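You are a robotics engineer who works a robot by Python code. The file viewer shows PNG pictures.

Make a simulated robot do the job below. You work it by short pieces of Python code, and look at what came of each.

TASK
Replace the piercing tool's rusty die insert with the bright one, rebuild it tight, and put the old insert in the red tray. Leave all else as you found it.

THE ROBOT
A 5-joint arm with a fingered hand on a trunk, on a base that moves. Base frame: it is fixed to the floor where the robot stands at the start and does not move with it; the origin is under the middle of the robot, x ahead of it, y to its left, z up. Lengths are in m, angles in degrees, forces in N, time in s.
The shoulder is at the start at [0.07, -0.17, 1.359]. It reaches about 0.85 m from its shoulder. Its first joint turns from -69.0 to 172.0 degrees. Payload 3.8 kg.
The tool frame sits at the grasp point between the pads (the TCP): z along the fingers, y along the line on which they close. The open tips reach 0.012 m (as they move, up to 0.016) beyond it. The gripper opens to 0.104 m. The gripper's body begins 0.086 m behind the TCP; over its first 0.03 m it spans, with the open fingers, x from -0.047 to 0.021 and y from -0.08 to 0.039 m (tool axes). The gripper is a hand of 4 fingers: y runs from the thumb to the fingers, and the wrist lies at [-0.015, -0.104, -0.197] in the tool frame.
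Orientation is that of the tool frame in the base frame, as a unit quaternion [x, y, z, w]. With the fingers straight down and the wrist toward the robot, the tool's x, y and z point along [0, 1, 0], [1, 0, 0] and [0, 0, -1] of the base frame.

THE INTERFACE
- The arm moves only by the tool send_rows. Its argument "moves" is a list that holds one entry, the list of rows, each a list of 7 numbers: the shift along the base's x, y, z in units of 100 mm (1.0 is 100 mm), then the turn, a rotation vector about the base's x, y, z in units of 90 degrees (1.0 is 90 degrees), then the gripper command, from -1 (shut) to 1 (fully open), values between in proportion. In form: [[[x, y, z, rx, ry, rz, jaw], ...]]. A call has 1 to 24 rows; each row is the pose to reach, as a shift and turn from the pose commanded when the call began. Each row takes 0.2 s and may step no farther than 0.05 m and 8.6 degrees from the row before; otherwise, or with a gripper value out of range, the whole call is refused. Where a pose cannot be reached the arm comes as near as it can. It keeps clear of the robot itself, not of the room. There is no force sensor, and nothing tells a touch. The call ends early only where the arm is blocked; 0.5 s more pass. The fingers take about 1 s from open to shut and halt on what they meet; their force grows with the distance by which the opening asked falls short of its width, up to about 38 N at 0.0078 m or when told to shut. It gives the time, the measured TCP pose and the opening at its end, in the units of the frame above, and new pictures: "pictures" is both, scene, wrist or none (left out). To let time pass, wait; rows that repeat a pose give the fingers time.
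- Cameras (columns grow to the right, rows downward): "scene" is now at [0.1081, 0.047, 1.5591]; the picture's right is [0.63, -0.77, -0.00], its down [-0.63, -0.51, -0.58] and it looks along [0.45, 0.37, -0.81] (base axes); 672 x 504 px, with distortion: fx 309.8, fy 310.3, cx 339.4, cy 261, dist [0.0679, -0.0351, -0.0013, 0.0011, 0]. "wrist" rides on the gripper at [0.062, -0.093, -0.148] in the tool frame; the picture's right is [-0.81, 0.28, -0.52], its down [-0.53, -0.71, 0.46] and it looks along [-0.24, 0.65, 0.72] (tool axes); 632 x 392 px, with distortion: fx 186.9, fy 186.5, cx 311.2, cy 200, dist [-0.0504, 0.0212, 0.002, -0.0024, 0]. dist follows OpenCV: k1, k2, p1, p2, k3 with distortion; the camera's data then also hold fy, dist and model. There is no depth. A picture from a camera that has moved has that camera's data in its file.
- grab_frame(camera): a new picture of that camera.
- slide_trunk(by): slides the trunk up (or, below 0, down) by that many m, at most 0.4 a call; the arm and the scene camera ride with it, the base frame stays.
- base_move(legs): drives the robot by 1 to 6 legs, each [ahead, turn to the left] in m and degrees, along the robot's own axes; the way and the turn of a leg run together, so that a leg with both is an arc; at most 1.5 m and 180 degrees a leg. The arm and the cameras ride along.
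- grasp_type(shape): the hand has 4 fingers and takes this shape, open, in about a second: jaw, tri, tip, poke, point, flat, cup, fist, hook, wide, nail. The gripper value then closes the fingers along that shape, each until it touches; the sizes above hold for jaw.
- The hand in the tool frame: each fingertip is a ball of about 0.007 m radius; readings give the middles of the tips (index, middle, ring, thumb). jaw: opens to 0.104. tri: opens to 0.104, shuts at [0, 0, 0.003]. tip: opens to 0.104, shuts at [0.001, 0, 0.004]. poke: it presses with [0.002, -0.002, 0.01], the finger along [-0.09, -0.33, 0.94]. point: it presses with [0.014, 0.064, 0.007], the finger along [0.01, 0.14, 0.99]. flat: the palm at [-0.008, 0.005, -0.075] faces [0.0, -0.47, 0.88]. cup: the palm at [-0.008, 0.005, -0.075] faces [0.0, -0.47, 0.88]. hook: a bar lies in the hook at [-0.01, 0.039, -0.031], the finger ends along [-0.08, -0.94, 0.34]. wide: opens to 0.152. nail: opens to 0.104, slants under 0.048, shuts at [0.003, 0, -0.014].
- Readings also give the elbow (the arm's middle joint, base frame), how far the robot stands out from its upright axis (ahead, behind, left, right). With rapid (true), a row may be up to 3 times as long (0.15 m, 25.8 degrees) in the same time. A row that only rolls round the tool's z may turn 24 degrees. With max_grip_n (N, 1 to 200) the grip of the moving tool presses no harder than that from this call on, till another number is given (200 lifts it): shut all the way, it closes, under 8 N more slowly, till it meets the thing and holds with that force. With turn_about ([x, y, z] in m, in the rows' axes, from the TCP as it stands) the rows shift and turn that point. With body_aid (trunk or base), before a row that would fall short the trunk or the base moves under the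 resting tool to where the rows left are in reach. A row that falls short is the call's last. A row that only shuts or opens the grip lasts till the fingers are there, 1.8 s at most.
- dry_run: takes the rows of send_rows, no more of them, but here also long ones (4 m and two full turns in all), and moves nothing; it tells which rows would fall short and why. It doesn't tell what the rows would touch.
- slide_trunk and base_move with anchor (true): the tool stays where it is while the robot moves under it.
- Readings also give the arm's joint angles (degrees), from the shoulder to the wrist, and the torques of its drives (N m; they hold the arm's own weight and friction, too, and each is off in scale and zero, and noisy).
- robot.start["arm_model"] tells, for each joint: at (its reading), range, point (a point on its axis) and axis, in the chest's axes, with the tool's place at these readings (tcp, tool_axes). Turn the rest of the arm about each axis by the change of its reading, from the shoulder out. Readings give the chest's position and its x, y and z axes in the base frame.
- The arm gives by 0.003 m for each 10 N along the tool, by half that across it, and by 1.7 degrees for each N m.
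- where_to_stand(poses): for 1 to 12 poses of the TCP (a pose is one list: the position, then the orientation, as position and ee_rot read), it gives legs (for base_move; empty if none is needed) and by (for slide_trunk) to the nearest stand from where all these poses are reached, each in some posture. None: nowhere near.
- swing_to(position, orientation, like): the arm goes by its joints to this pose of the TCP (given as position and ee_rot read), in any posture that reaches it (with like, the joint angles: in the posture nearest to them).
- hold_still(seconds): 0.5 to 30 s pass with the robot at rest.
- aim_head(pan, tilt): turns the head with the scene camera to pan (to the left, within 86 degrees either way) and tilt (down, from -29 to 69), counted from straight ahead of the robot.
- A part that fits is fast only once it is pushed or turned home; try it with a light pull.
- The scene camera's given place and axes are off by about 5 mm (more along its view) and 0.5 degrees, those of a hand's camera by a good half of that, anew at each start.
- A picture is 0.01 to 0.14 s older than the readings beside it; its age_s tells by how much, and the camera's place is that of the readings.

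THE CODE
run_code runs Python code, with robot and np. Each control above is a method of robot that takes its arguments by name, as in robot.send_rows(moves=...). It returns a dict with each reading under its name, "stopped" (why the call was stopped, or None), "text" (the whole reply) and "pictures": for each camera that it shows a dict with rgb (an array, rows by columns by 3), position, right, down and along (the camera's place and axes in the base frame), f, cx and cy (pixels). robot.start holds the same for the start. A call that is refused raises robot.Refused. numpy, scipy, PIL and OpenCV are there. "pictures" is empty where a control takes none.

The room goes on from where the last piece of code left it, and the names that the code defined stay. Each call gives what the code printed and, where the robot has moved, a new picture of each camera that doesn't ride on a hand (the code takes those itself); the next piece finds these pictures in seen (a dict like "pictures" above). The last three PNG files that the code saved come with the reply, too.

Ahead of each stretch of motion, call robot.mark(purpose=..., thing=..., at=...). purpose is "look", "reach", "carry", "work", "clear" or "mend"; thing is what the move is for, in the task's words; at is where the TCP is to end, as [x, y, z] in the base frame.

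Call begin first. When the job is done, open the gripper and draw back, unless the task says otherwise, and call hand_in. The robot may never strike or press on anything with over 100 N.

Request:
begin()

```text
The code runs in /workdir/runs/start0.
time: 0.0
position: [0.4969, -0.3342, 1.028]
ee_rot: [0.707, 0.707, 0.0, 0.0]
opening: 0.1037
shape: jaw
fingertips: [[0.0064, 0.0572, 0.003], [-0.0103, 0.0587, 0.0042], [-0.0288, 0.0599, 0.0003], [-0.0008, -0.059, 0.0022]]
joint angles: [-52.9, 134.6, 0.0, 114.0, 0.0, -23.9, 134.6]
joint torques: [11.48, 7.19, -0.92, -0.86, -0.04, -0.42, 0.1]
elbow: [0.2783, -0.4125, 1.4803]
trunk travel left (down, up): [-0.812, 0.128]
robot x, y, heading: [0.0017, -0.0, 0.2]
stands out: [0.573, 0.272, 0.309, 0.488]
chest position: [0.0002, -0.001, 1.359]
chest axes: [[1.0, 0.0, -0.0001], [0.0, 1.0, 0.0002], [0.0001, -0.0002, 1.0]]
head pan, tilt: [39.3, 54.3]
at 0 s; pictures: scene
```

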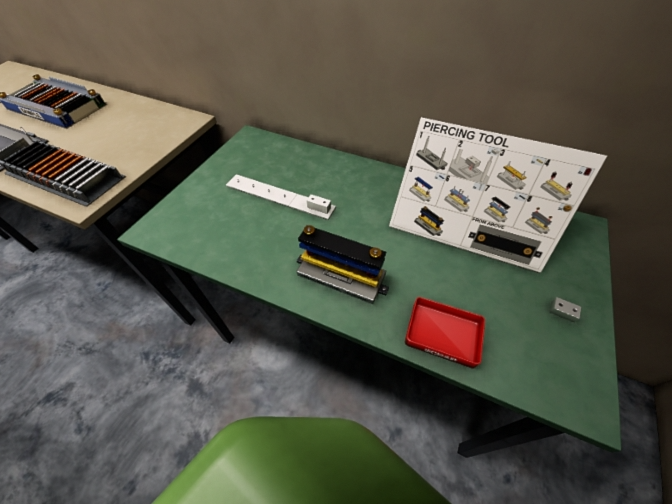

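```python
import json, cv2
from PIL import Image
print({k:v for k,v in robot.start.items() if k not in('pictures','text')})
p=robot.start['pictures']['scene']
print({k:v for k,v in p.items() if k!='rgb'})
def crop(p,box,s,name):
    im=Image.fromarray(p['rgb']).crop(box)
    im=im.resize((im.width*s,im.height*s),Image.BICUBIC); im.save(name)
crop(p,(380,105,620,285),5,'a.png')
crop(p,(210,160,410,320),6,'b.png')
w=robot.grab_frame(camera='wrist')
print(w.keys())
w=w['pictures']['wrist']
crop(w,(0,0,632,392),2,'c.png')
```

```text
{'stopped': None, 'time': 0.0, 'position': [0.4969, -0.3342, 1.028], 'ee_rot': [0.707, 0.707, 0.0, 0.0], 'opening': 0.1037, 'shape': 'jaw', 'fingertips': [[0.0064, 0.0572, 0.003], [-0.0103, 0.0587, 0.0042], [-0.0288, 0.0599, 0.0003], [-0.0008, -0.059, 0.0022]], 'joint angles': [-52.9, 134.6, 0.0, 114.0, 0.0, -23.9, 134.6], 'joint torques': [11.48, 7.19, -0.92, -0.86, -0.04, -0.42, 0.1], 'elbow': [0.2783, -0.4125, 1.4803], 'trunk travel left (down, up)': [-0.812, 0.128], 'robot x, y, heading': [0.0017, -0.0, 0.2], 'stands out': [0.573, 0.272, 0.309, 0.488], 'chest position': [0.0002, -0.001, 1.359], 'chest axes': [[1.0, 0.0, -0.0001], [0.0, 1.0, 0.0002], [0.0001, -0.0002, 1.0]], 'head pan, tilt': [39.3, 54.3], 'arm_model': {'at': [-52.94, 134.58, 0.0, 113.98, 0.0, -23.95, 134.56], 'range': [[-66.0, 170.0], [-23.0, 147.0], [0.0, 0.0], [2.0, 144.0], [0.0, 0.0], [-115.0, 115.0], [-172.0, 172.0]], 'point': [[0.0699, -0.1001, 0.0001], [0.0699, -0.1693, 0.0001], [0.127, -0.2418, 0.0432], [0.2779, -0.4111, 0.1202], [0.3297, -0.4041, 0.0403], [0.392, -0.3484, -0.1334], [0.4251, -0.3483, -0.1773]], 'axis': [[0.0, -1.0, 0.0002], [-0.6028, 0.0002, 0.7979], [0.0, 0.0, 0.0], [0.5684, 0.702, 0.4292], [0.0, 0.0, 0.0], [0.5684, 0.702, 0.4292], [0.6024, 0.0003,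 -0.7982]], 'slides': [False, False, False, False, False, False, False], 'tcp': [0.4965, -0.3333, -0.3306], 'tool_axes': [[-0.0006, 1.0, -0.0001], [1.0, 0.0006, 0.0007], [0.0007, -0.0001, -1.0]]}}
{'position': array([0.1081, 0.047 , 1.5591]), 'right': array([ 6.331e-01, -7.741e-01, -2.000e-04]), 'down': array([-0.6284, -0.5138, -0.584 ]), 'along': array([ 0.4519,  0.3699, -0.8118]), 'f': 309.8, 'cx': 339.4, 'cy': 261.0, 'fy': 310.3, 'dist': array([ 0.0679, -0.0351, -0.0013,  0.0011,  0.    ]), 'model': 'radial', 'age_s': 0.025}
dict_keys(['stopped', 'text', 'taken', 'pictures'])
at 0 s; pictures: a.png, b.png, c.png
```

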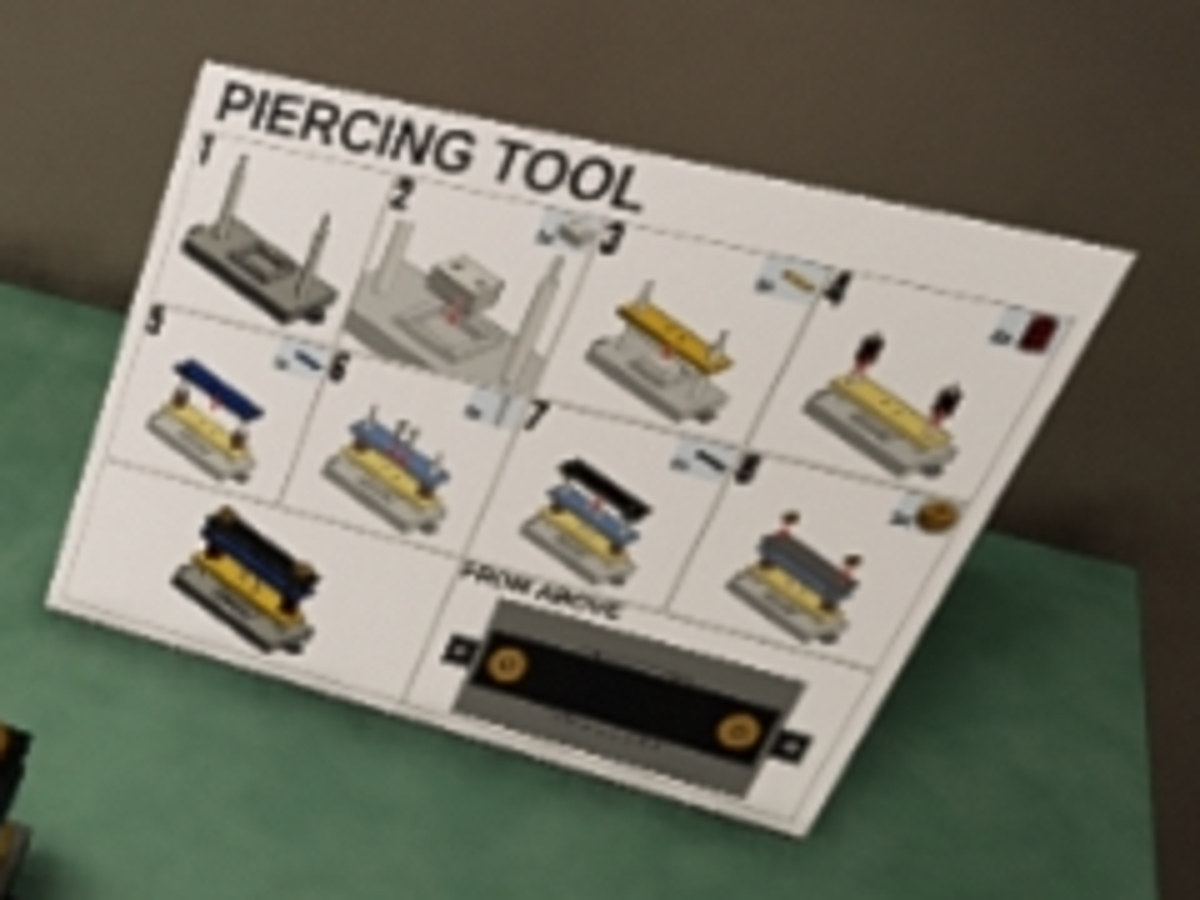

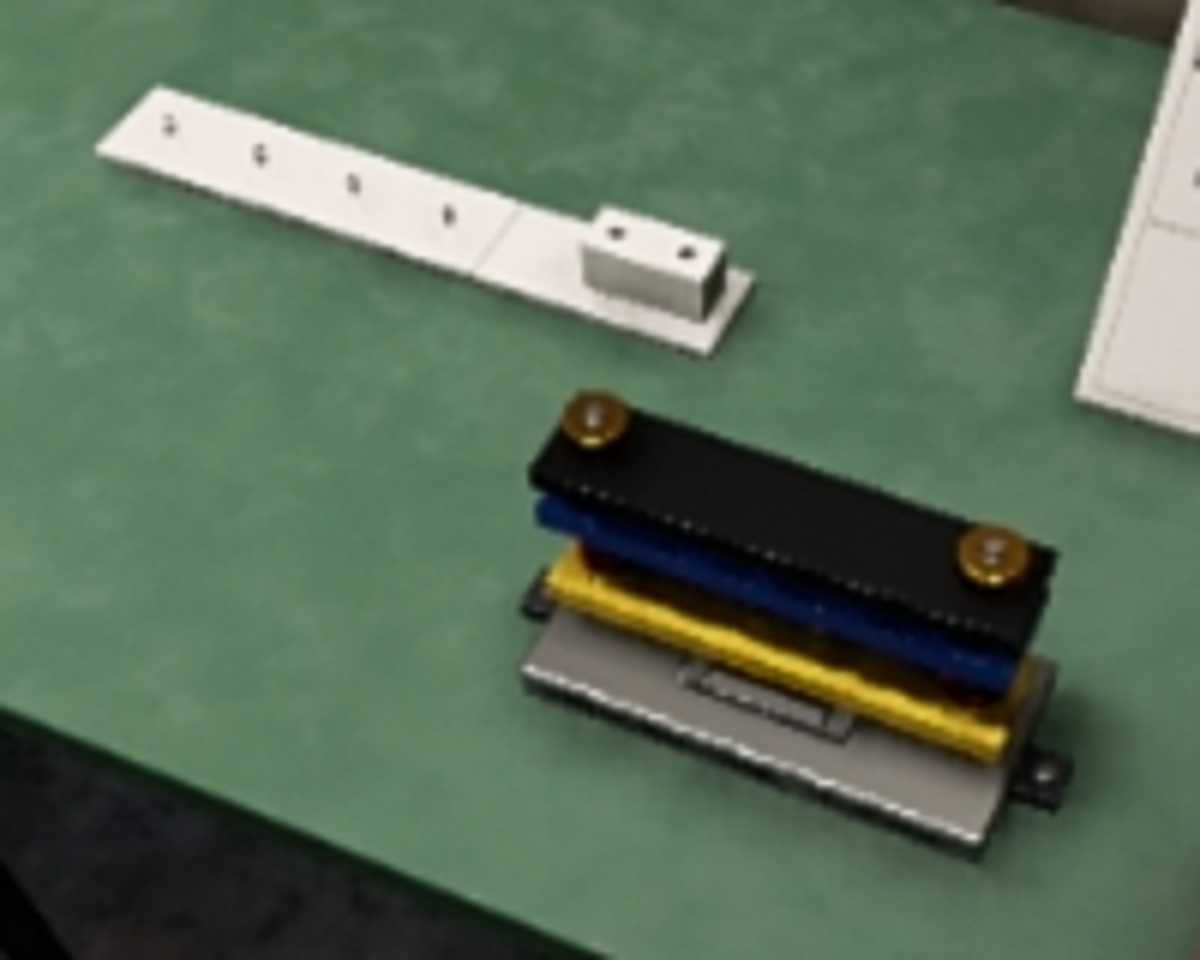

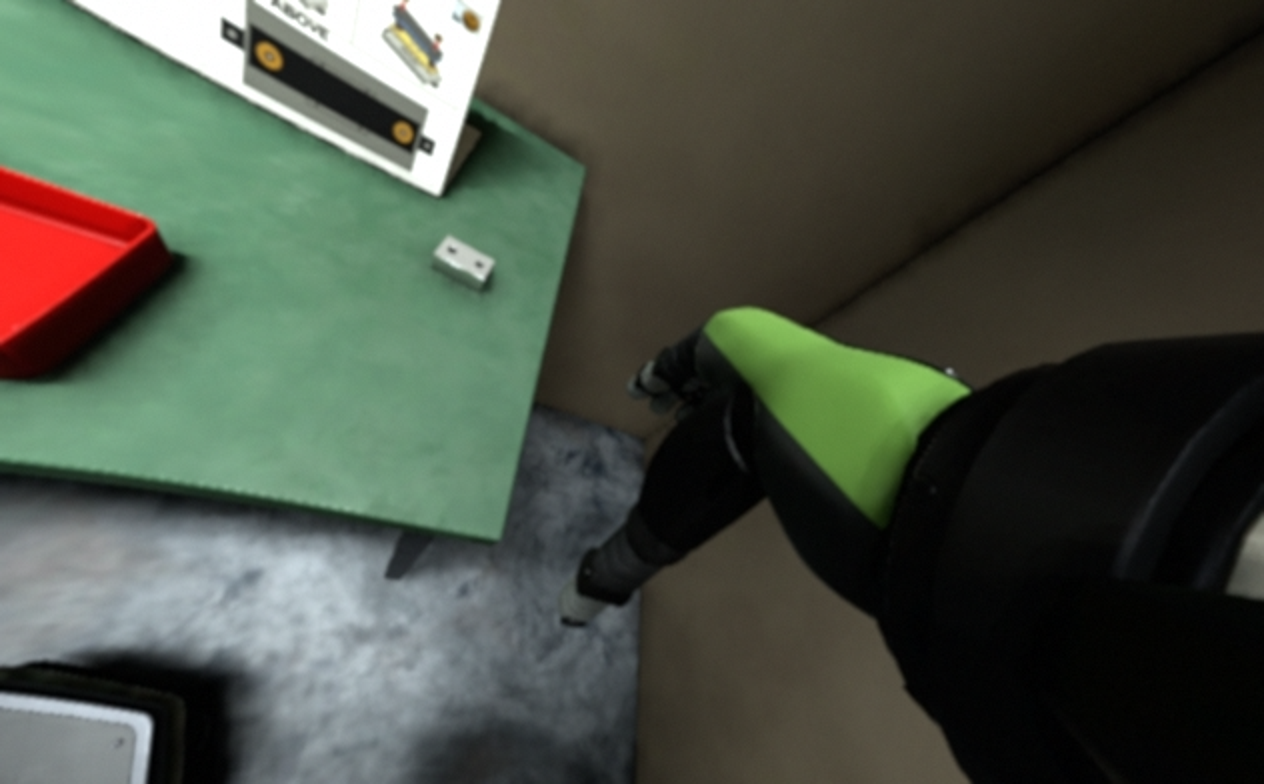

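```python
from scipy.spatial.transform import Rotation as Rot
from scipy.optimize import least_squares
np.set_printoptions(precision=4,suppress=True,linewidth=160)
def Kof(p): return np.array([[p['f'],0,p['cx']],[0,p.get('fy',p['f']),p['cy']],[0,0,1.]])
def Rof(p):
    M=np.array([p['right'],p['down'],p['along']]); u,s,vt=np.linalg.svd(M); return u@vt
def ray(p,uv):
    n=cv2.undistortPointsIter(np.array([[uv]],float),Kof(p),np.array(p['dist'],float),None,None,(3,100,1e-9))[0,0]
    d=Rof(p).T@np.array([n[0],n[1],1]); return np.array(p['position'],float),d/np.linalg.norm(d)
def onz(p,uv,z):
    o,d=ray(p,uv); return o+d*(z-o[2])/d[2]
def proj(p,X):
    X=np.atleast_2d(np.array(X,float)); c=(X-np.array(p['position']))@Rof(p).T
    return cv2.projectPoints(c,np.zeros(3),np.zeros(3),Kof(p),np.array(p['dist'],float))[0][:,0]
def tri(obs):
    A=np.zeros((3,3));b=np.zeros(3)
    for p,uv in obs:
        o,d=ray(p,uv);M=np.eye(3)-np.outer(d,d);A+=M;b+=M@o
    X=np.linalg.solve(A,b); return X,[ (proj(p,X)[0]-uv).round(1) for p,uv in obs]
S0=p; W0=w
print({k:v for k,v in w.items() if k!='rgb'})
print('insert',tri([(S0,(567,306)),(W0,(232,128.5))]))
print('corner near',tri([(S0,(620,449)),(W0,(249.5,269))]))
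print('corner far',tri([(S0,(608,218)),(W0,(292.5,83.5))]))
print('card corner',tri([(S0,(540.6,271.8)),(W0,(220,97.5))]))
crop(S0,(520,270,620,350),10,'a.png')
crop(S0,(285,215,405,310),10,'b.png')
crop(W0,(200,100,270,160),12,'c.png')
```

```text
{'position': array([ 0.4036, -0.2727,  1.1774]), 'right': array([ 0.2746, -0.8108,  0.5169]), 'down': array([-0.7146, -0.5317, -0.4546]), 'along': array([ 0.6434, -0.2445, -0.7254]), 'f': 186.9, 'cx': 311.2, 'cy': 200.0, 'fy': 186.5, 'dist': array([-0.0504,  0.0212,  0.002 , -0.0024,  0.    ]), 'model': 'radial', 'age_s': 0.015}
insert (array([ 0.7295, -0.1486,  0.8709]), [array([-1.4,  1.3]), array([ 1.3, -1.4])])
corner near (array([ 0.4901, -0.3224,  0.8624]), [array([0.5, 1.5]), array([-0.2, -1.6])])
corner far (array([ 1.1349, -0.1544,  0.8483]), [array([-1.5,  0.7]), array([ 0.9, -0.5])])
card corner (array([ 0.8083, -0.0698,  0.8562]), [array([-0.6,  0.5]), array([ 0.5, -0.5])])
at 0 s; pictures: a.png, b.png, c.png
```

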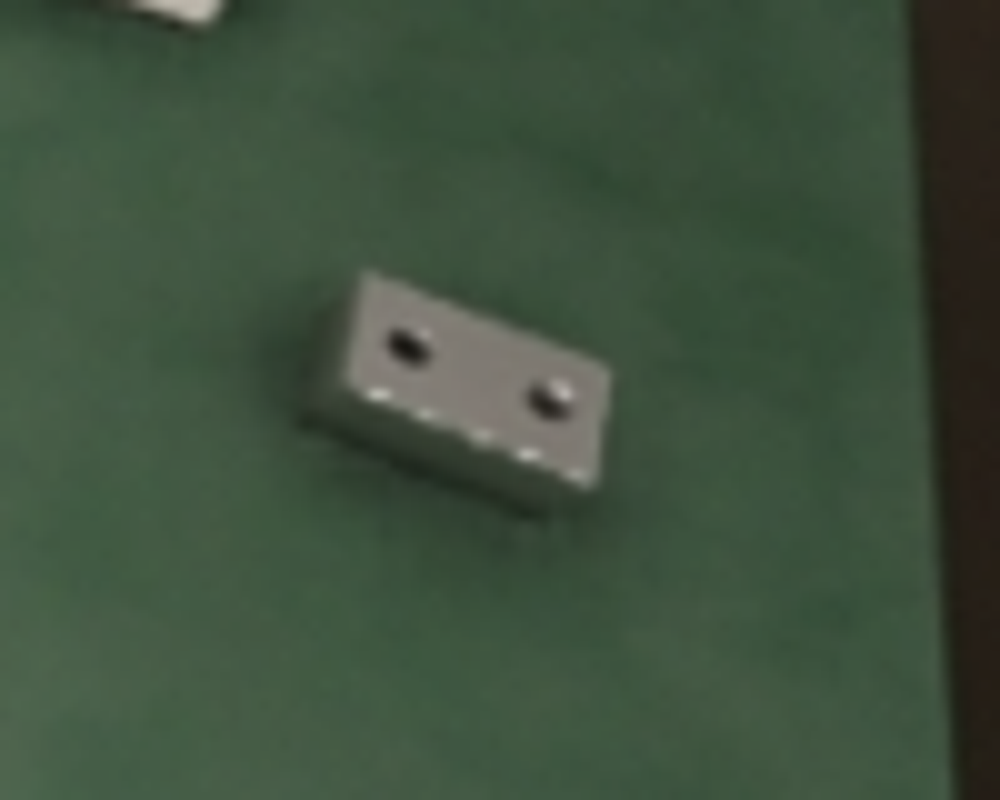

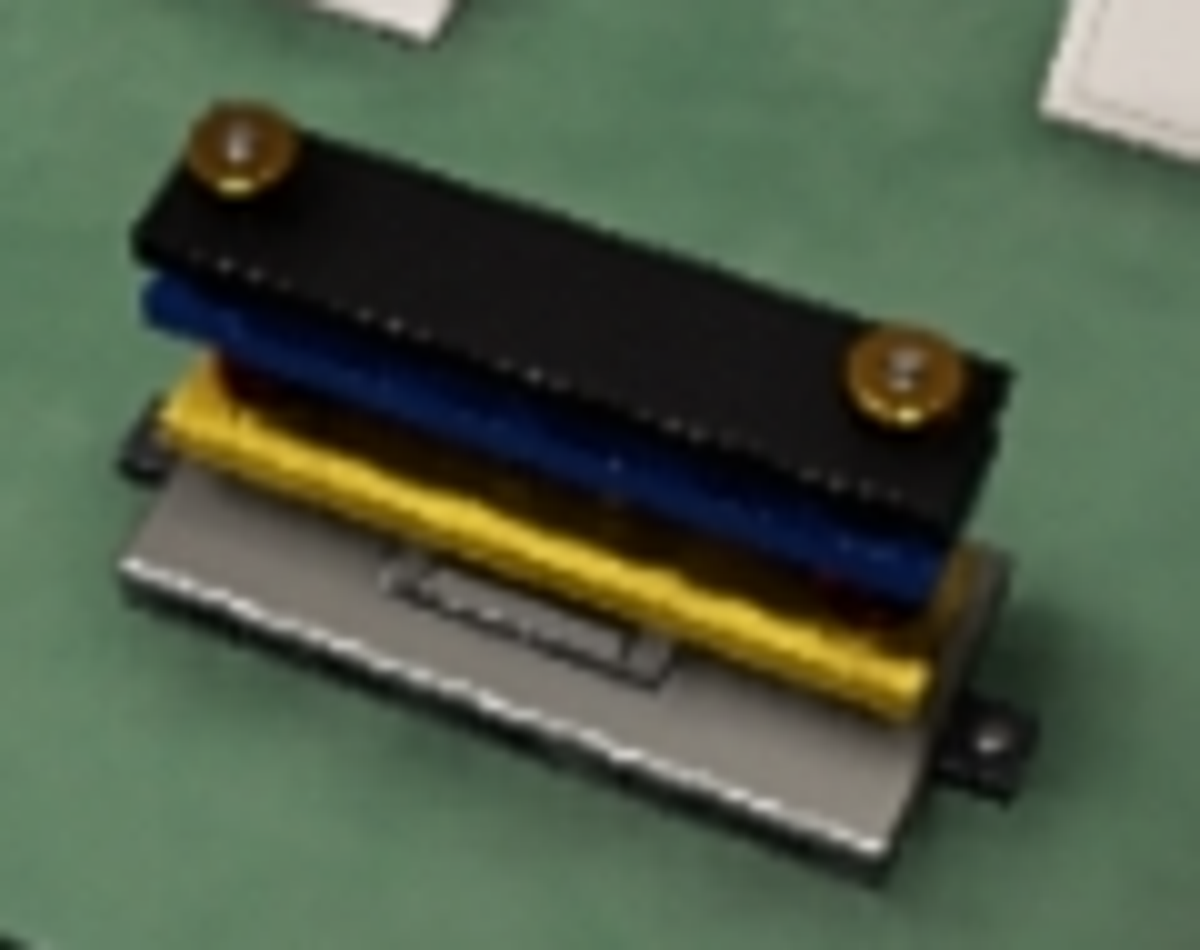

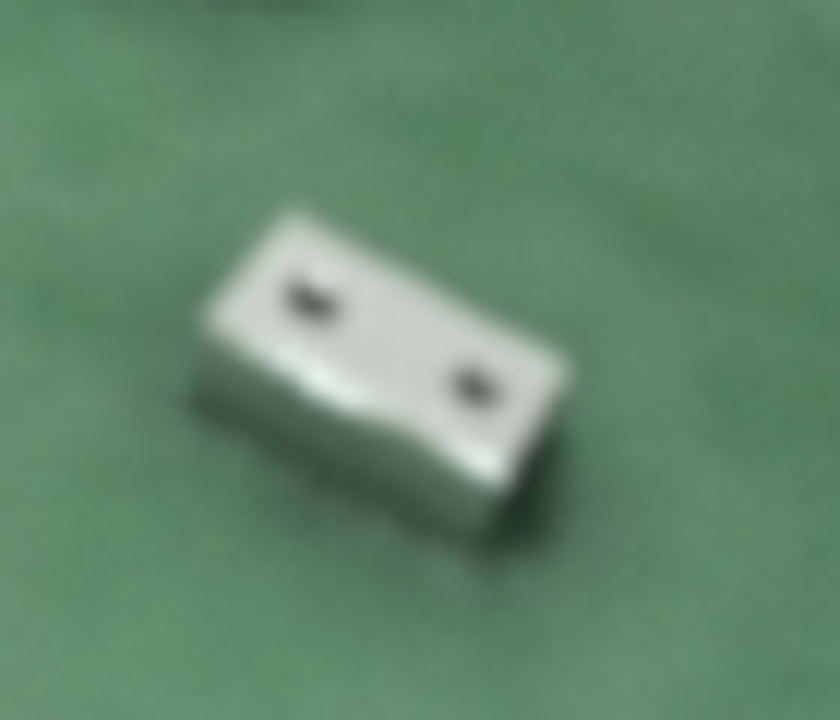

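```python
def ortho(p,z,x0,x1,y0,y1,res,name=None,grid=0.05,R2=None,org=(0,0)):
    # picture: up=+x, left=+y
    xs=np.arange(x1,x0,-res);ys=np.arange(y1,y0,-res)
    X,Y=np.meshgrid(xs,ys,indexing='ij')
    P=np.stack([X.ravel(),Y.ravel()],1)
    if R2 is not None: P=P@R2.T
    P=P+np.array(org)
    P=np.c_[P,np.full(len(P),z)]
    c=(P-np.array(p['position']))@Rof(p).T
    x=c[:,0]/c[:,2];y=c[:,1]/c[:,2];r2=x*x+y*y;k=p['dist']
    f=1+k[0]*r2+k[1]*r2**2+k[4]*r2**3
    xd=x*f+2*k[2]*x*y+k[3]*(r2+2*x*x); yd=y*f+k[2]*(r2+2*y*y)+2*k[3]*x*y
    u=xd*p['f']+p['cx'];v=yd*p['fy']+p['cy']
    bad=(c[:,2]<0.01)|(r2>(2.2 if p['f']>250 else 4.5)); u[bad]=-10
    im=cv2.remap(p['rgb'],u.reshape(X.shape).astype('f4'),v.reshape(X.shape).astype('f4'),cv2.INTER_CUBIC).copy()
    if grid:
        for g in np.arange(np.ceil(x0/grid)*grid,x1,grid):
            r=int(round((x1-g)/res)); im[max(r,0):r+1,::4]=(255,255,0); cv2.putText(im,'%.3f'%g,(0,r),0,0.4,(0,255,255))
        for g in np.arange(np.ceil(y0/grid)*grid,y1,grid):
            r=int(round((y1-g)/res)); im[::4,max(r,0):r+1]=(255,255,0); cv2.putText(im,'%.3f'%g,(r,10),0,0.4,(0,255,255))
    if name: Image.fromarray(im).save(name)
    return im
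ortho(S0,0.855,0.0,1.2,-0.45,1.0,0.0012,'a.png',0.1)
for n,uv in dict(c1=(118,239),c2=(246,126),c3=(608,218),c4=(620,449),b1=(297,275),b2=(373,303),s1=(226,185),s2=(328,219),s3=(336,205),s4=(236,174.5)).items(): print(n,onz(S0,uv,0.855))
for z in (0.93,0.95,0.97): print(z,onz(S0,(309,229.7),z),onz(S0,(375.5,252.5),z))
```

```text
c1 [0.1562 0.9103 0.855 ]
c2 [0.7757 1.0739 0.855 ]
c3 [ 1.1311 -0.1552  0.855 ]
c4 [ 0.4962 -0.325   0.855 ]
b1 [0.3912 0.4272 0.855 ]
b2 [0.4524 0.2183 0.855 ]
s1 [0.5016 0.8604 0.855 ]
s2 [0.6015 0.4964 0.855 ]
s3 [0.6641 0.5161 0.855 ]
s4 [0.5581 0.8767 0.855 ]
0.93 [0.4867 0.4627 0.93  ] [0.5372 0.2793 0.93  ]
0.95 [0.4747 0.4495 0.95  ] [0.5235 0.2719 0.95  ]
0.97 [0.4627 0.4362 0.97  ] [0.5099 0.2645 0.97  ]
at 0 s; pictures: a.png
```

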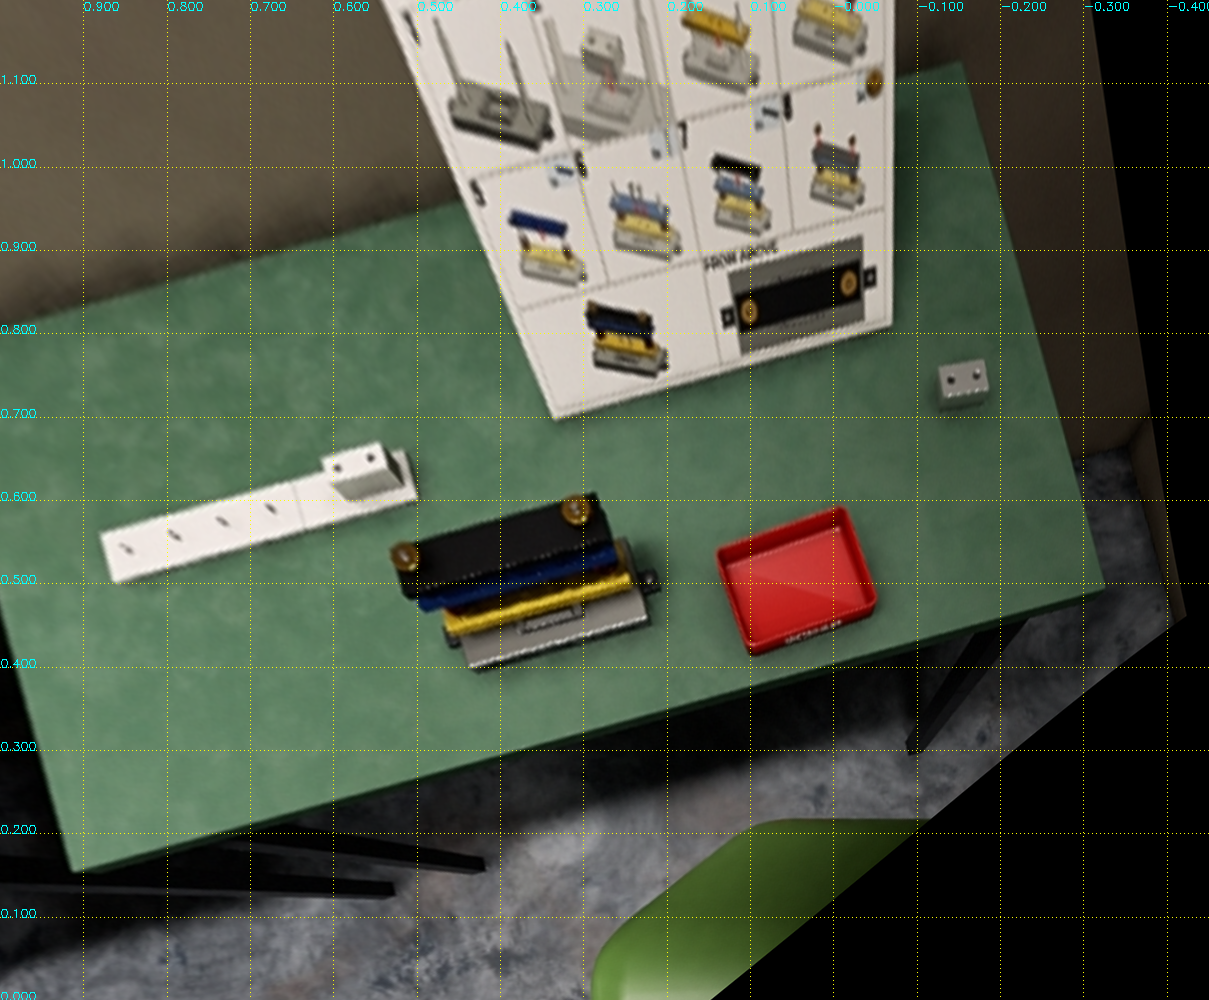

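```python
AM=robot.start['arm_model']
JI=[0,1,3,5,6]
AT=np.array(AM['at'])[JI]; RG=np.array(AM['range'])[JI]
PT=np.array(AM['point'])[JI]; AX=np.array(AM['axis'])[JI]; AX/=np.linalg.norm(AX,axis=1)[:,None]
TCP0=np.array(AM['tcp']); u_,s_,vt_=np.linalg.svd(np.array(AM['tool_axes']).T); RT0=u_@vt_
def rotm(a,t):
    K=np.array([[0,-a[2],a[1]],[a[2],0,-a[0]],[-a[1],a[0],0]]); return np.eye(3)+np.sin(t)*K+(1-np.cos(t))*K@K
def fk(q,full=False):
    R=np.eye(3);t=np.zeros(3);pts=[];axs=[]
    for i in range(5):
        pts.append(R@PT[i]+t);axs.append(R@AX[i])
        Ri=rotm(AX[i],np.radians(q[i]-AT[i])); t=t+R@(PT[i]-Ri@PT[i]); R=R@Ri
    if full: return R@TCP0+t,R@RT0,np.array(pts),np.array(axs)
    return R@TCP0+t,R@RT0
for q in ([0,0,0,0,0],[0,0,90,0,0],[90,0,0,0,0],[0,90,0,0,0]):
    print(q,*fk(q,True),sep='\n')
for rows in ([[0,0,-0.4,0,0,0,1]],[[0,0,0,0,0,0.3,1]],[[0,1,0,0,0,0,1]],[[0,3,0,0,0,0,1]],[[0,6.7,0.3,0,0,0.17,1]]):
    print(rows,robot.dry_run(moves=[rows]))
```

```text
[0, 0, 0, 0, 0]
[ 0.0347 -0.1546 -0.8433]
[[-0.0001  0.7988 -0.6015]
 [ 1.     -0.0001 -0.0002]
 [-0.0002 -0.6015 -0.7988]]
[[ 0.0699 -0.1001  0.0001]
 [ 0.0699 -0.1693  0.0001]
 [ 0.0996 -0.1694 -0.3394]
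 [ 0.0699 -0.1695 -0.6229]
 [ 0.07   -0.1695 -0.6779]]
[[ 0.     -1.      0.0002]
 [-1.      0.     -0.0002]
 [-0.     -1.      0.0002]
 [-0.     -1.      0.0002]
 [ 0.0004 -0.0002 -1.    ]]
[0, 0, 90, 0, 0]
[ 0.6035 -0.1545 -0.4043]
[[ 0.0001  0.6015  0.7988]
 [ 1.      0.0002 -0.0002]
 [-0.0003  0.7988 -0.6015]]
[[ 0.0699 -0.1001  0.0001]
 [ 0.0699 -0.1693  0.0001]
 [ 0.0996 -0.1694 -0.3394]
 [ 0.3831 -0.1694 -0.3691]
 [ 0.4381 -0.1695 -0.369 ]]
[[ 0.     -1.      0.0002]
 [-1.      0.     -0.0002]
 [-0.     -1.      0.0002]
 [-0.     -1.      0.0002]
 [ 1.     -0.      0.0004]]
[90, 0, 0, 0, 0]
[ 0.9133 -0.1544 -0.035 ]
[[ 0.      0.6015  0.7988]
 [ 1.      0.0002 -0.0002]
 [-0.0003  0.7988 -0.6015]]
[[ 0.0699 -0.1001  0.0001]
 [ 0.0699 -0.1693  0.0001]
 [ 0.4094 -0.1693  0.0298]
 [ 0.693  -0.1693  0.0001]
 [ 0.7479 -0.1694  0.0002]]
[[ 0.     -1.      0.0002]
 [ 0.0002 -0.0002 -1.    ]
 [ 0.     -1.      0.0002]
 [ 0.     -1.      0.0002]
 [ 1.      0.      0.0004]]
[0, 90, 0, 0, 0]
[ 0.0346 -1.0127 -0.0146]
[[ 0.      0.7987 -0.6017]
 [-0.0002 -0.6017 -0.7987]
 [-1.      0.0002  0.0001]]
[[ 0.0699 -0.1001  0.0001]
 [ 0.0699 -0.1693  0.0001]
 [ 0.0995 -0.5088  0.0002]
 [ 0.0698 -0.7923  0.0003]
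 [ 0.0699 -0.8473  0.0003]]
[[ 0.     -1.      0.0002]
 [-1.      0.     -0.0002]
 [-0.0001  0.0002  1.    ]
 [-0.0001  0.0002  1.    ]
 [ 0.0001 -1.      0.0002]]
[[0, 0, -0.4, 0, 0, 0, 1]] {'stopped': None, 'text': "would fall short: row 1 (row 1: the arm can't take that pose from this posture; short by 0.037 m and 0.0 degrees; no clear posture reaches the last pose from here; it does with the base 0.1 m ahead and 0.0 to the left; it does with the tool turned by [-21.0, 21.0, 0.0] degrees about the base axes; with body_aid the robot looks for a place from which the rows are in reach)\nfingertips at the last pose, as now bent (base frame): [[0.555, -0.328, 0.986], [0.556, -0.345, 0.985], [0.556, -0.362, 0.989], [0.438, -0.334, 0.986]]", 'would fall short': "row 1 (row 1: the arm can't take that pose from this posture; short by 0.037 m and 0.0 degrees; no clear posture reaches the last pose from here; it does with the base 0.1 m ahead and 0.0 to the left; it does with the tool turned by [-21.0, 21.0, 0.0] degrees about the base axes; with body_aid the robot looks for a place from which the rows are in reach)", 'fingertips at the last pose, as now bent (base frame)': [[0.555, -0.328, 0.986], [0.556, -0.345, 0.985], [0.556, -0.362, 0.989], [0.438, -0.334, 0.986]], 'pictures': {}}
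[[0, 0, 0, 0, 0, 0.3, 1]] {'stopped': None, 'text': "would fall short: row 1 (row 1: the arm can't take that pose from this posture; short by 0.001 m and 26.0 degrees; no clear posture reaches the last pose from here; with body_aid the robot looks for a place from which the rows are in reach)\nfingertips at the last pose, as now bent (base frame): [[0.546, -0.302, 1.026], [0.554, -0.317, 1.025], [0.562, -0.332, 1.029], [0.444, -0.36, 1.026]]", 'would fall short': "row 1 (row 1: the arm can't take that pose from this posture; short by 0.001 m and 26.0 degrees; no clear posture reaches the last pose from here; with body_aid the robot looks for a place from which the rows are in reach)", 'fingertips at the last pose, as now bent (base frame)': [[0.546, -0.302, 1.026], [0.554, -0.317, 1.025], [0.562, -0.332, 1.029], [0.444, -0.36, 1.026]], 'pictures': {}}
[[0, 1, 0, 0, 0, 0, 1]] {'stopped': None, 'text': "would fall short: row 1 (row 1: the arm can't take that pose from this posture; short by 0.071 m and 1.0 degrees; no clear posture reaches the last pose from here; it does with the tool turned by [-11.0, 11.0, 0.0] degrees about the base axes; with body_aid the robot looks for a place from which the rows are in reach)\nfingertips at the last pose, as now bent (base frame): [[0.555, -0.228, 1.026], [0.556, -0.245, 1.025], [0.556, -0.262, 1.029], [0.438, -0.234, 1.026]]", 'would fall short': "row 1 (row 1: the arm can't take that pose from this posture; short by 0.071 m and 1.0 degrees; no clear posture reaches the last pose from here; it does with the tool turned by [-11.0, 11.0, 0.0] degrees about the base axes; with body_aid the robot looks for a place from which the rows are in reach)", 'fingertips at the last pose, as now bent (base frame)': [[0.555, -0.228, 1.026], [0.556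, -0.245, 1.025], [0.556, -0.262, 1.029], [0.438, -0.234, 1.026]], 'pictures': {}}
[[0, 3, 0, 0, 0, 0, 1]] {'stopped': None, 'text': "would fall short: row 1 (row 1: the arm can't take that pose from this posture; short by 0.271 m and 1.0 degrees; no clear posture reaches the last pose from here; with body_aid the robot looks for a place from which the rows are in reach)\nfingertips at the last pose, as now bent (base frame): [[0.555, -0.028, 1.026], [0.556, -0.045, 1.025], [0.556, -0.062, 1.029], [0.438, -0.034, 1.026]]", 'would fall short': "row 1 (row 1: the arm can't take that pose from this posture; short by 0.271 m and 1.0 degrees; no clear posture reaches the last pose from here; with body_aid the robot looks for a place from which the rows are in reach)", 'fingertips at the last pose, as now bent (base frame)': [[0.555, -0.028, 1.026], [0.556, -0.045, 1.025], [0.556, -0.062, 1.029], [0.438, -0.034, 1.026]], 'pictures': {}}
[[0, 6.7, 0.3, 0, 0, 0.17, 1]] {'stopped': None, 'text': "would fall short: row 1 (row 1: the arm can't take that pose from this posture; short by 0.647 m and 15.0 degrees; no clear posture reaches the last pose from here; with body_aid the robot looks for a place from which the rows are in reach)\nfingertips at the last pose, as now bent (base frame): [[0.551, 0.358, 1.056], [0.556, 0.341, 1.055], [0.561, 0.325, 1.059], [0.44, 0.321, 1.056]]", 'would fall short': "row 1 (row 1: the arm can't take that pose from this posture; short by 0.647 m and 15.0 degrees; no clear posture reaches the last pose from here; with body_aid the robot looks for a place from which the rows are in reach)", 'fingertips at the last pose, as now bent (base frame)': [[0.551, 0.358, 1.056], [0.556, 0.341, 1.055], [0.561, 0.325, 1.059], [0.44, 0.321, 1.056]], 'pictures':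 {}}
at 0 s; pictures: scene
```

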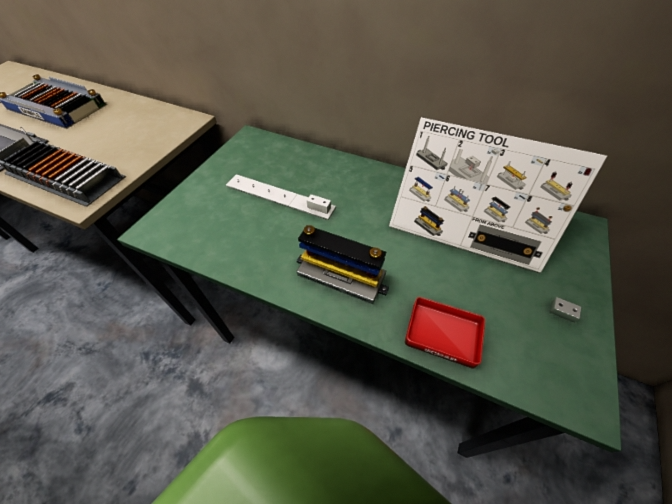

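```python
_p,_R,_pts,_axs=fk([0,0,0,0,0],True)
SH=_pts[1].copy(); W_T=_R.T@(_pts[3]-_p); A_T=_R.T@_axs[4]
print(SH,W_T,A_T)
E0=_pts[2]-SH; F0=_pts[3]-_pts[2]
def Rdown(yaw,tx=0,ty=0):
    # fingers down, tool y at heading yaw; tx,ty: lean about tool x, y (deg)
    return Rot.from_euler('z',yaw,degrees=True).as_matrix()@np.array([[0,1,0],[1,0,0],[0,0,-1.]])@Rot.from_rotvec(np.radians([tx,ty,0])).as_matrix()
def wrap(a): return (a+180)%360-180
def ik_all(p,R):
    """analytic: matches the wrist point; returns list of (q, residual angle n.a)"""
    W=p+R@W_T-SH; a=R@A_T
    L1=np.hypot(E0[0],E0[2]);L2=np.hypot(F0[0],F0[2]); d=np.linalg.norm(W)
    c=(d*d-L1*L1-L2*L2)/(2*L1*L2)
    if abs(c)>1: return []
    a1=np.arctan2(E0[0],-E0[2]);a2=np.arctan2(F0[0],-F0[2])
    q4=np.arccos(c)+a1-a2
    wx=E0[0]+L2*np.sin(a2+q4); wd=-E0[2]+L2*np.cos(a2+q4)   # forward, down
    s=-W[1]/wd
    if abs(s)>1: return []
    out=[]
    for q2 in (np.arcsin(s),np.pi-np.arcsin(s)):
        q1=np.arctan2(W[0],-W[2])-np.arctan2(wx,wd*np.cos(q2))
        Ry=rotm(np.array([0,-1.,0]),q1);Rx=rotm(np.array([-1.,0,0]),q2);M=Ry@Rx
        al=M.T@a; res=np.degrees(np.arcsin(al[1]))
        q6=np.arctan2(al[0],-al[2])-q4
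        M2=M@rotm(np.array([0,-1.,0]),q4+q6)
        xl=M2.T@R[:,0]; q7=np.arctan2(xl[0],xl[1])
        out.append((wrap(np.degrees([q1,q2,q4,q6,q7])),res))
    return out
print(ik_all(TCP0,RT0))
def inr(q,m=0): return np.all(q>=RG[:,0]+m) and np.all(q<=RG[:,1]-m)
def ik_ok(p,R,m=2): return [(q,r) for q,r in ik_all(p,R) if inr(q,m)]
best=[]
yaws=np.arange(-60,200,10)
RS=[Rdown(y) for y in yaws]
for x in np.arange(0.1,0.75,0.05):
  for y in np.arange(-0.7,0.1,0.05):
    for z in np.arange(-0.65,-0.1,0.05):
        for br in (0,1):
            r=[]
            for R in RS:
                s=ik_all(np.array([x,y,z]),R)
                r.append(abs(s[br][1]) if s and inr(s[br][0],2) else 99)
            r=np.array(r); 
            run=0;b=0;e=0
            for i,v in enumerate(r):
                run=run+1 if v<5 else 0
                if run>b:b=run;e=i
            if b>=8: best.append((b,round(x,2),round(y,2),round(z,2),br,yaws[e-b+1],yaws[e]))
best.sort(reverse=True)
for b in best[:60]: print(*b)
```

```text
[ 0.0699 -0.1693  0.0001] [-0.0149 -0.1045 -0.1972] [0.     0.6018 0.7986]
[(array([  7.8586,  45.425 , 114.0061, -75.485 ,  32.2688]), np.float64(38.47132775357875)), (array([-52.9153, 134.575 , 114.0061, -23.9638, 134.5441]), np.float64(0.018472521837543044))]
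14 0.4 -0.3 -0.35 1 -10 120
at 0 s; pictures: none, as the robot has not moved
```

```python
def resid(p,R,br):
    s=ik_all(p,R)
    return (s[br][1],s[br][0]) if s else (None,None)
def min_lean(p,yaw,br,wx=1.,wy=1.,t0=(0,0)):
    t=np.array(t0,float); Wt=np.array([1/wx**2,1/wy**2])
    for it in range(12):
        g,q=resid(p,Rdown(yaw,*t),br)
        if g is None: return None,None
        a=resid(p,Rdown(yaw,t[0]+.01,t[1]),br)[0];b=resid(p,Rdown(yaw,t[0],t[1]+.01),br)[0]
        if a is None or b is None: return None,None
        J=np.array([a-g,b-g])/.01
        tn=Wt*J*(J@t-g)/(J@(Wt*J)+1e-9)
        st=tn-t
        if np.abs(st).max()>15: st*=15/np.abs(st).max()
        t=t+st
        if np.abs(st).max()<0.02:break
    g,q=resid(p,Rdown(yaw,*t),br)
    if g is None or abs(g)>0.1: return None,None
    return t,q
for P in ([0.4,-0.3,-0.35],[0.5,-0.154,-0.4]):
  for yaw in range(-60,180,15):
    for br in (0,1):
        t,q=min_lean(np.array(P),yaw,br)
        if t is not None and inr(q,-10): print(P,yaw,br,t.round(1),q.round(0))
```

```text
[0.4, -0.3, -0.35] -60 0 [6.2 3.9] [   2.   26.  132. -117.   64.]
[0.4, -0.3, -0.35] -45 0 [1.1 1. ] [  -2.   27.  135. -108.   52.]
[0.4, -0.3, -0.35] -30 0 [-3.5 -4.5] [  -6.   28.  137. -100.   40.]
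[0.4, -0.3, -0.35] -30 1 [-5.4  8.3] [-63. 134. 138. -68. 164.]
[0.4, -0.3, -0.35] -15 0 [ -6.8 -12.2] [-10.  30. 138. -91.  26.]
[0.4, -0.3, -0.35] -15 1 [-2.6  1.4] [-58. 130. 136. -57. 143.]
[0.4, -0.3, -0.35] 0 1 [-0.3 -0. ] [-53. 121. 133. -43. 121.]
[0.4, -0.3, -0.35] 15 1 [-1.9 -1.9] [-49. 111. 130. -32.  99.]
[0.4, -0.3, -0.35] 45 1 [-2.6  5.7] [-48. 113. 113.  10.  81.]
[0.4, -0.3, -0.35] 60 1 [ 0.3 -0.3] [-50. 119. 112.  14.  70.]
[0.4, -0.3, -0.35] 75 1 [ 3.8 -2.7] [-52. 126. 110.  20.  60.]
[0.4, -0.3, -0.35] 90 1 [ 6.1 -2.6] [-55. 132. 106.  27.  51.]
[0.4, -0.3, -0.35] 105 1 [ 6.1 -1.2] [-58. 138. 102.  37.  42.]
[0.4, -0.3, -0.35] 120 1 [3.5 0.1] [-62. 143.  96.  47.  31.]
[0.4, -0.3, -0.35] 135 1 [-1.9 -0.6] [-66. 148.  89.  59.  19.]
[0.4, -0.3, -0.35] 150 1 [-9.  -5.9] [-71. 151.  80.  72.   4.]
[0.5, -0.154, -0.4] -60 0 [27.  13.6] [  15.    3.  108. -108.   64.]
[0.5, -0.154, -0.4] -45 0 [19.2 16.3] [  12.    3.  112. -101.   50.]
[0.5, -0.154, -0.4] -30 0 [10.4 15. ] [  9.   2. 114. -94.  35.]
[0.5, -0.154, -0.4] -15 0 [3.  9.2] [  7.   1. 116. -88.  18.]
[0.5, -0.154, -0.4] 0 0 [0. 0.] [  7.  -0. 116. -86.   0.]
[0.5, -0.154, -0.4] 15 0 [ 2.9 -8.9] [  9.  -2. 115. -89. -18.]
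[0.5, -0.154, -0.4] 30 0 [  9.8 -14.5] [ 12.  -3. 112. -94. -35.]
[0.5, -0.154, -0.4] 45 0 [ 17.8 -15.9] [  16.   -4.  108. -100.  -50.]
[0.5, -0.154, -0.4] 60 0 [ 25.  -13.6] [  19.   -4.  104. -106.  -63.]
[0.5, -0.154, -0.4] 75 0 [30.  -8.8] [  23.   -5.   99. -112.  -76.]
[0.5, -0.154, -0.4] 90 0 [32.2 -2.5] [  26.   -5.   94. -117.  -89.]
[0.5, -0.154, -0.4] 105 0 [31.4  4.2] [  29.   -5.   88. -122. -101.]
at 0 s; pictures: none, as the robot has not moved
```

```python
# vectorised sampling in joint space: which (position, yaw) are reached with a lean below a limit
def fk_vec(Q):
    n=len(Q);R=np.tile(np.eye(3),(n,1,1));t=np.zeros((n,3))
    for i in range(5):
        Ri=Rot.from_rotvec(np.outer(np.radians(Q[:,i]-AT[i]),AX[i])).as_matrix()
        t=t+np.einsum('nij,nj->ni',R,PT[i]-Ri@PT[i]);R=R@Ri
    return R@TCP0+t,R@RT0
def resid_vec(P,R,br):
    W=P+R@W_T-SH; a=R@A_T
    L1=np.hypot(E0[0],E0[2]);L2=np.hypot(F0[0],F0[2]); d2=(W*W).sum(-1)
    c=(d2-L1*L1-L2*L2)/(2*L1*L2)
    a1=np.arctan2(E0[0],-E0[2]);a2=np.arctan2(F0[0],-F0[2])
    with np.errstate(all='ignore'):
        q4=np.arccos(c)+a1-a2
        wx=E0[0]+L2*np.sin(a2+q4); wd=-E0[2]+L2*np.cos(a2+q4)
        q2=np.arcsin(-W[...,1]/wd)
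        if br: q2=np.pi-q2
        q1=np.arctan2(W[...,0],-W[...,2])-np.arctan2(wx,wd*np.cos(q2))
        def loc(v):
            x=v[...,0]*np.cos(q1)+v[...,2]*np.sin(q1); z=-v[...,0]*np.sin(q1)+v[...,2]*np.cos(q1); y=v[...,1]
            return x,y*np.cos(q2)-z*np.sin(q2),y*np.sin(q2)+z*np.cos(q2)
        ax,ay,az=loc(a); q6=np.arctan2(ax,-az)-q4
        xx,xy,xz=loc(R[...,0]); q7=np.arctan2(xx*np.cos(q4+q6)+xz*np.sin(q4+q6),xy)
        Q=wrap(np.degrees(np.stack([q1,q2,q4,q6,q7],-1)))
        return np.degrees(np.arcsin(ay)),Q
print(resid_vec(TCP0,RT0,1),resid_vec(TCP0,RT0,0))
yaws=np.arange(-90,200,5)
def leanset(L): return [(0,0)]+[(r*np.cos(a),r*np.sin(a)) for r in (L/2,L) for a in np.arange(0,6.28,6.283/12)]
def yawrange(P,br,RS):
    g,Q=resid_vec(np.array(P),RS,br)
    ok=np.all((Q>RG[:,0]+1)&(Q<RG[:,1]-1),-1)
    f=((g>0)&ok).any(1)&((g<0)&ok).any(1)
    run=b=e=0
    for i,v in enumerate(f):
        run=run+1 if v else 0
        if run>b:b=run;e=i
    return (b-1)*5,yaws[e-b+1] if b else 0,yaws[e]
RS=np.array([[Rdown(y,*t) for t in leanset(7)] for y in yaws])
xs=np.arange(0.25,0.66,0.04)
print('      ',*['%12.2f'%x for x in xs])
for br in (1,0):
  for y in np.arange(-0.14,-0.6,-0.04):
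    row=[]
    for x in xs:
        b=max((yawrange([x,y,z],br,RS),z) for z in np.arange(-0.55,-0.1,0.02))
        row.append('%3d/%3d/%.2f'%(b[0][0],b[0][1],-b[1]))
    print('%.2f '%y,*row)
  print()
```

```text
(np.float64(0.01847252183754159), array([-52.9153, 134.575 , 114.0061, -23.9638, 134.5441])) (np.float64(38.47132775357875), array([  7.8586,  45.425 , 114.0061, -75.485 ,  32.2688]))
               0.25         0.29         0.33         0.37         0.41         0.45         0.49         0.53         0.57         0.61         0.65
-0.14   -5/  0/0.11  15/ 85/0.15  15/ 65/0.13  -5/  0/0.11  -5/  0/0.11  -5/  0/0.11  -5/  0/0.11  -5/  0/0.11  -5/  0/0.11  -5/  0/0.11  -5/  0/0.11
-0.18   45/ 70/0.35  30/100/0.29  35/ 50/0.29  20/ 70/0.11  15/ 50/0.11  -5/  0/0.11  -5/  0/0.11  -5/  0/0.11  -5/  0/0.11  -5/  0/0.11  -5/  0/0.11
-0.22   25/ 40/0.39  60/ 75/0.37  50/ 80/0.33  60/ 15/0.31  40/ 15/0.27  20/ 20/0.23  10/ 30/0.13  -5/  0/0.11  -5/  0/0.11  -5/  0/0.11  -5/  0/0.11
-0.26    5/ 50/0.43  70/ 35/0.41  50/ 75/0.37  65/ 70/0.33  55/ 70/0.27  45/ -5/0.29  25/ 10/0.25  10/ 30/0.11  -5/  0/0.11  -5/  0/0.11  -5/  0/0.11
-0.30   -5/  0/0.11  30/ 55/0.43  80/ 20/0.41  70/ 55/0.37  80/ 55/0.33  60/ 70/0.23  30/ 55/0.15  25/  5/0.25  10/ 20/0.11  -5/  0/0.11  -5/  0/0.11
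-0.34   -5/  0/0.11  25/ 45/0.45  70/ 15/0.43  60/ 50/0.39  90/-25/0.37  80/ 55/0.29  65/ 60/0.17  25/  5/0.27  20/ 25/0.11  10/ 10/0.13  -5/  0/0.11
-0.38   -5/  0/0.11  15/ 55/0.45  35/ 50/0.43  50/ 40/0.41  75/-30/0.39  80/ 50/0.31  85/ 50/0.23  25/ 45/0.11  20/ 25/0.13  20/ 10/0.13   0/  5/0.11
-0.42   -5/  0/0.11  10/ 40/0.47  25/ 30/0.45  70/-30/0.43  60/ 40/0.37  60/ 65/0.27  80/ 50/0.23  30/ 45/0.11  20/ 25/0.13  20/  5/0.17  15/  0/0.11
-0.46   -5/  0/0.11   5/ 55/0.45  30/ 45/0.43  45/ 35/0.41  55/-35/0.41  60/ 50/0.29  75/ 45/0.23  30/ 40/0.11  20/ 25/0.11  20/  5/0.15  15/  0/0.11
-0.50   -5/  0/0.11   0/ 70/0.41  35/ 35/0.43  35/ 40/0.39  50/ 40/0.35  60/ 40/0.29  65/ 50/0.13  25/ 35/0.11  20/ 20/0.11  20/  0/0.15  15/ -5/0.11
-0.54   -5/  0/0.11   5/ 50/0.41  30/ 35/0.41  30/ 45/0.35  45/ 55/0.27  55/ 50/0.21  30/ 40/0.11  20/ 25/0.11  20/ 10/0.11  20/-15/0.21  15/-15/0.11
-0.58   -5/  0/0.11  10/ 45/0.41  35/ 30/0.39  35/ 45/0.31  45/ 40/0.27  35/ 40/0.17  25/ 25/0.17  20/ 15/0.11  20/  0/0.11  20/-15/0.13  10/-20/0.11

-0.14   15/ -5/0.45  15/ -5/0.43  15/ -5/0.41  20/ -5/0.37  20/ -5/0.31  20/ -5/0.29  15/ -5/0.25  15/ -5/0.23  15/ -5/0.21  15/ -5/0.15  15/ -5/0.11
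-0.18   15/-10/0.45  20/-15/0.43  20/-15/0.41  20/-15/0.41  20/-15/0.41  20/-15/0.39  20/-15/0.37  20/-15/0.31  20/-15/0.23  20/-15/0.17  15/-10/0.11
-0.22   20/-15/0.45  20/-20/0.43  20/-20/0.49  20/-20/0.53  20/-20/0.55  20/-20/0.55  20/-20/0.55  20/-20/0.53  20/-20/0.51  20/-20/0.47  20/-20/0.41
-0.26   70/-20/0.43  45/-10/0.41  25/-30/0.49  25/-35/0.45  20/-30/0.45  20/-30/0.47  20/-30/0.45  20/-30/0.43  20/-30/0.37  20/-25/0.53  20/-25/0.49
-0.30   75/-40/0.45  80/-50/0.43  40/-60/0.39  30/-45/0.47  25/-40/0.49  25/-40/0.49  25/-50/0.31  20/-35/0.47  20/-35/0.45  20/-30/0.55  20/-30/0.51
-0.34   85/-50/0.49 100/-75/0.45  95/-75/0.43  40/-65/0.45  35/-70/0.39  30/-60/0.41  25/-45/0.51  25/-50/0.43  20/-40/0.47  20/-40/0.43  20/-35/0.51
-0.38  115/-90/0.51 130/-90/0.47 115/-90/0.45  55/-90/0.45  40/-75/0.45  35/-70/0.45  30/-60/0.47  25/-50/0.53  25/-50/0.49  20/-45/0.45  20/-40/0.51
-0.42  125/-90/0.51 120/-90/0.49 110/-90/0.47  60/-90/0.51  50/-90/0.47  45/-90/0.43  35/-75/0.45  30/-65/0.47  25/-55/0.51  20/-45/0.55  20/-45/0.51
-0.46  110/-90/0.53 120/-90/0.49 115/-90/0.47  55/-90/0.53  50/-90/0.53  45/-90/0.49  40/-90/0.43  30/-70/0.49  25/-60/0.51  25/-65/0.37  20/-50/0.49
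-0.50  105/-90/0.53 100/-90/0.51  90/-90/0.49  45/-90/0.53  45/-90/0.55  45/-90/0.55  40/-90/0.49  30/-70/0.55  25/-65/0.51  20/-60/0.45  20/-55/0.11
-0.54  100/-90/0.53  80/-60/0.49  55/-45/0.47  35/-90/0.55  35/-90/0.55  40/-90/0.55  40/-90/0.53  30/-80/0.51  25/-75/0.45  20/-60/0.49  20/-55/0.11
-0.58   75/-65/0.51  65/-55/0.49  40/-40/0.47  25/-90/0.55  30/-90/0.55  30/-90/0.53  30/-85/0.55  30/-85/0.49  25/-80/0.43  20/-65/0.11  25/-55/0.11
at 0 s; pictures: none, as the robot has not moved
```

```python
def pose_of(r): return np.array(r['position']),Rot.from_quat(r['ee_rot']).as_matrix()
P0,R0=pose_of(robot.start); CH=np.array(robot.start['chest position'])
def row_of(p,R,p0,R0,g): return list((p-p0)*10)+list(Rot.from_matrix(R@R0.T).as_rotvec()/(np.pi/2))+[g]
for extra in (0,0.5,1,1.5,2,3,5):
    rows=[]
    for s in np.linspace(0.1,1,10):
        q=AT+s*np.array([4,-15,5,20,-50]); p,R,pts,axs=fk(q,True)
        ax=np.cross(axs[2],axs[4]); R=rotm(ax/np.linalg.norm(ax),np.radians(extra*s))@R
        rows.append(row_of(p+CH,R,P0,R0,1))
    print(extra,robot.dry_run(moves=[rows])['text'][:250])
```

```text
0 every row is in reach
fingertips at the last pose, as now bent (base frame): [[0.451, -0.253, 1.007], [0.463, -0.264, 1.006], [0.474, -0.277, 1.011], [0.368, -0.336, 1.012]]
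0.5 every row is in reach
fingertips at the last pose, as now bent (base frame): [[0.451, -0.253, 1.006], [0.463, -0.265, 1.006], [0.474, -0.277, 1.01], [0.368, -0.336, 1.013]]
1 every row is in reach
fingertips at the last pose, as now bent (base frame): [[0.451, -0.253, 1.006], [0.463, -0.265, 1.005], [0.474, -0.277, 1.01], [0.368, -0.336, 1.013]]
1.5 every row is in reach
fingertips at the last pose, as now bent (base frame): [[0.45, -0.253, 1.005], [0.463, -0.265, 1.005], [0.474, -0.277, 1.009], [0.368, -0.336, 1.014]]
2 every row is in reach
fingertips at the last pose, as now bent (base frame): [[0.45, -0.253, 1.005], [0.463, -0.265, 1.004], [0.474, -0.277, 1.009], [0.368, -0.336, 1.014]]
3 would fall short: row 4, 5, 6, 7, 8 (row 4: the arm can't take that pose from this posture; short by 0.01 m and 4.0 degrees; no clear posture reaches the last pose from here; it does with the tool turned by [20.0, -22.0, 1.0] degrees about the base a
5 would fall short: row 2, 3, 4, 5, 6, 7, 8, 9, 10 (row 2: the arm can't take that pose from this posture; short by 0.006 m and 2.0 degrees; no clear posture reaches the last pose from here; it does with the tool turned by [-1.0, -30.0, 3.0] degrees ab
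at 0 s; pictures: scene
```

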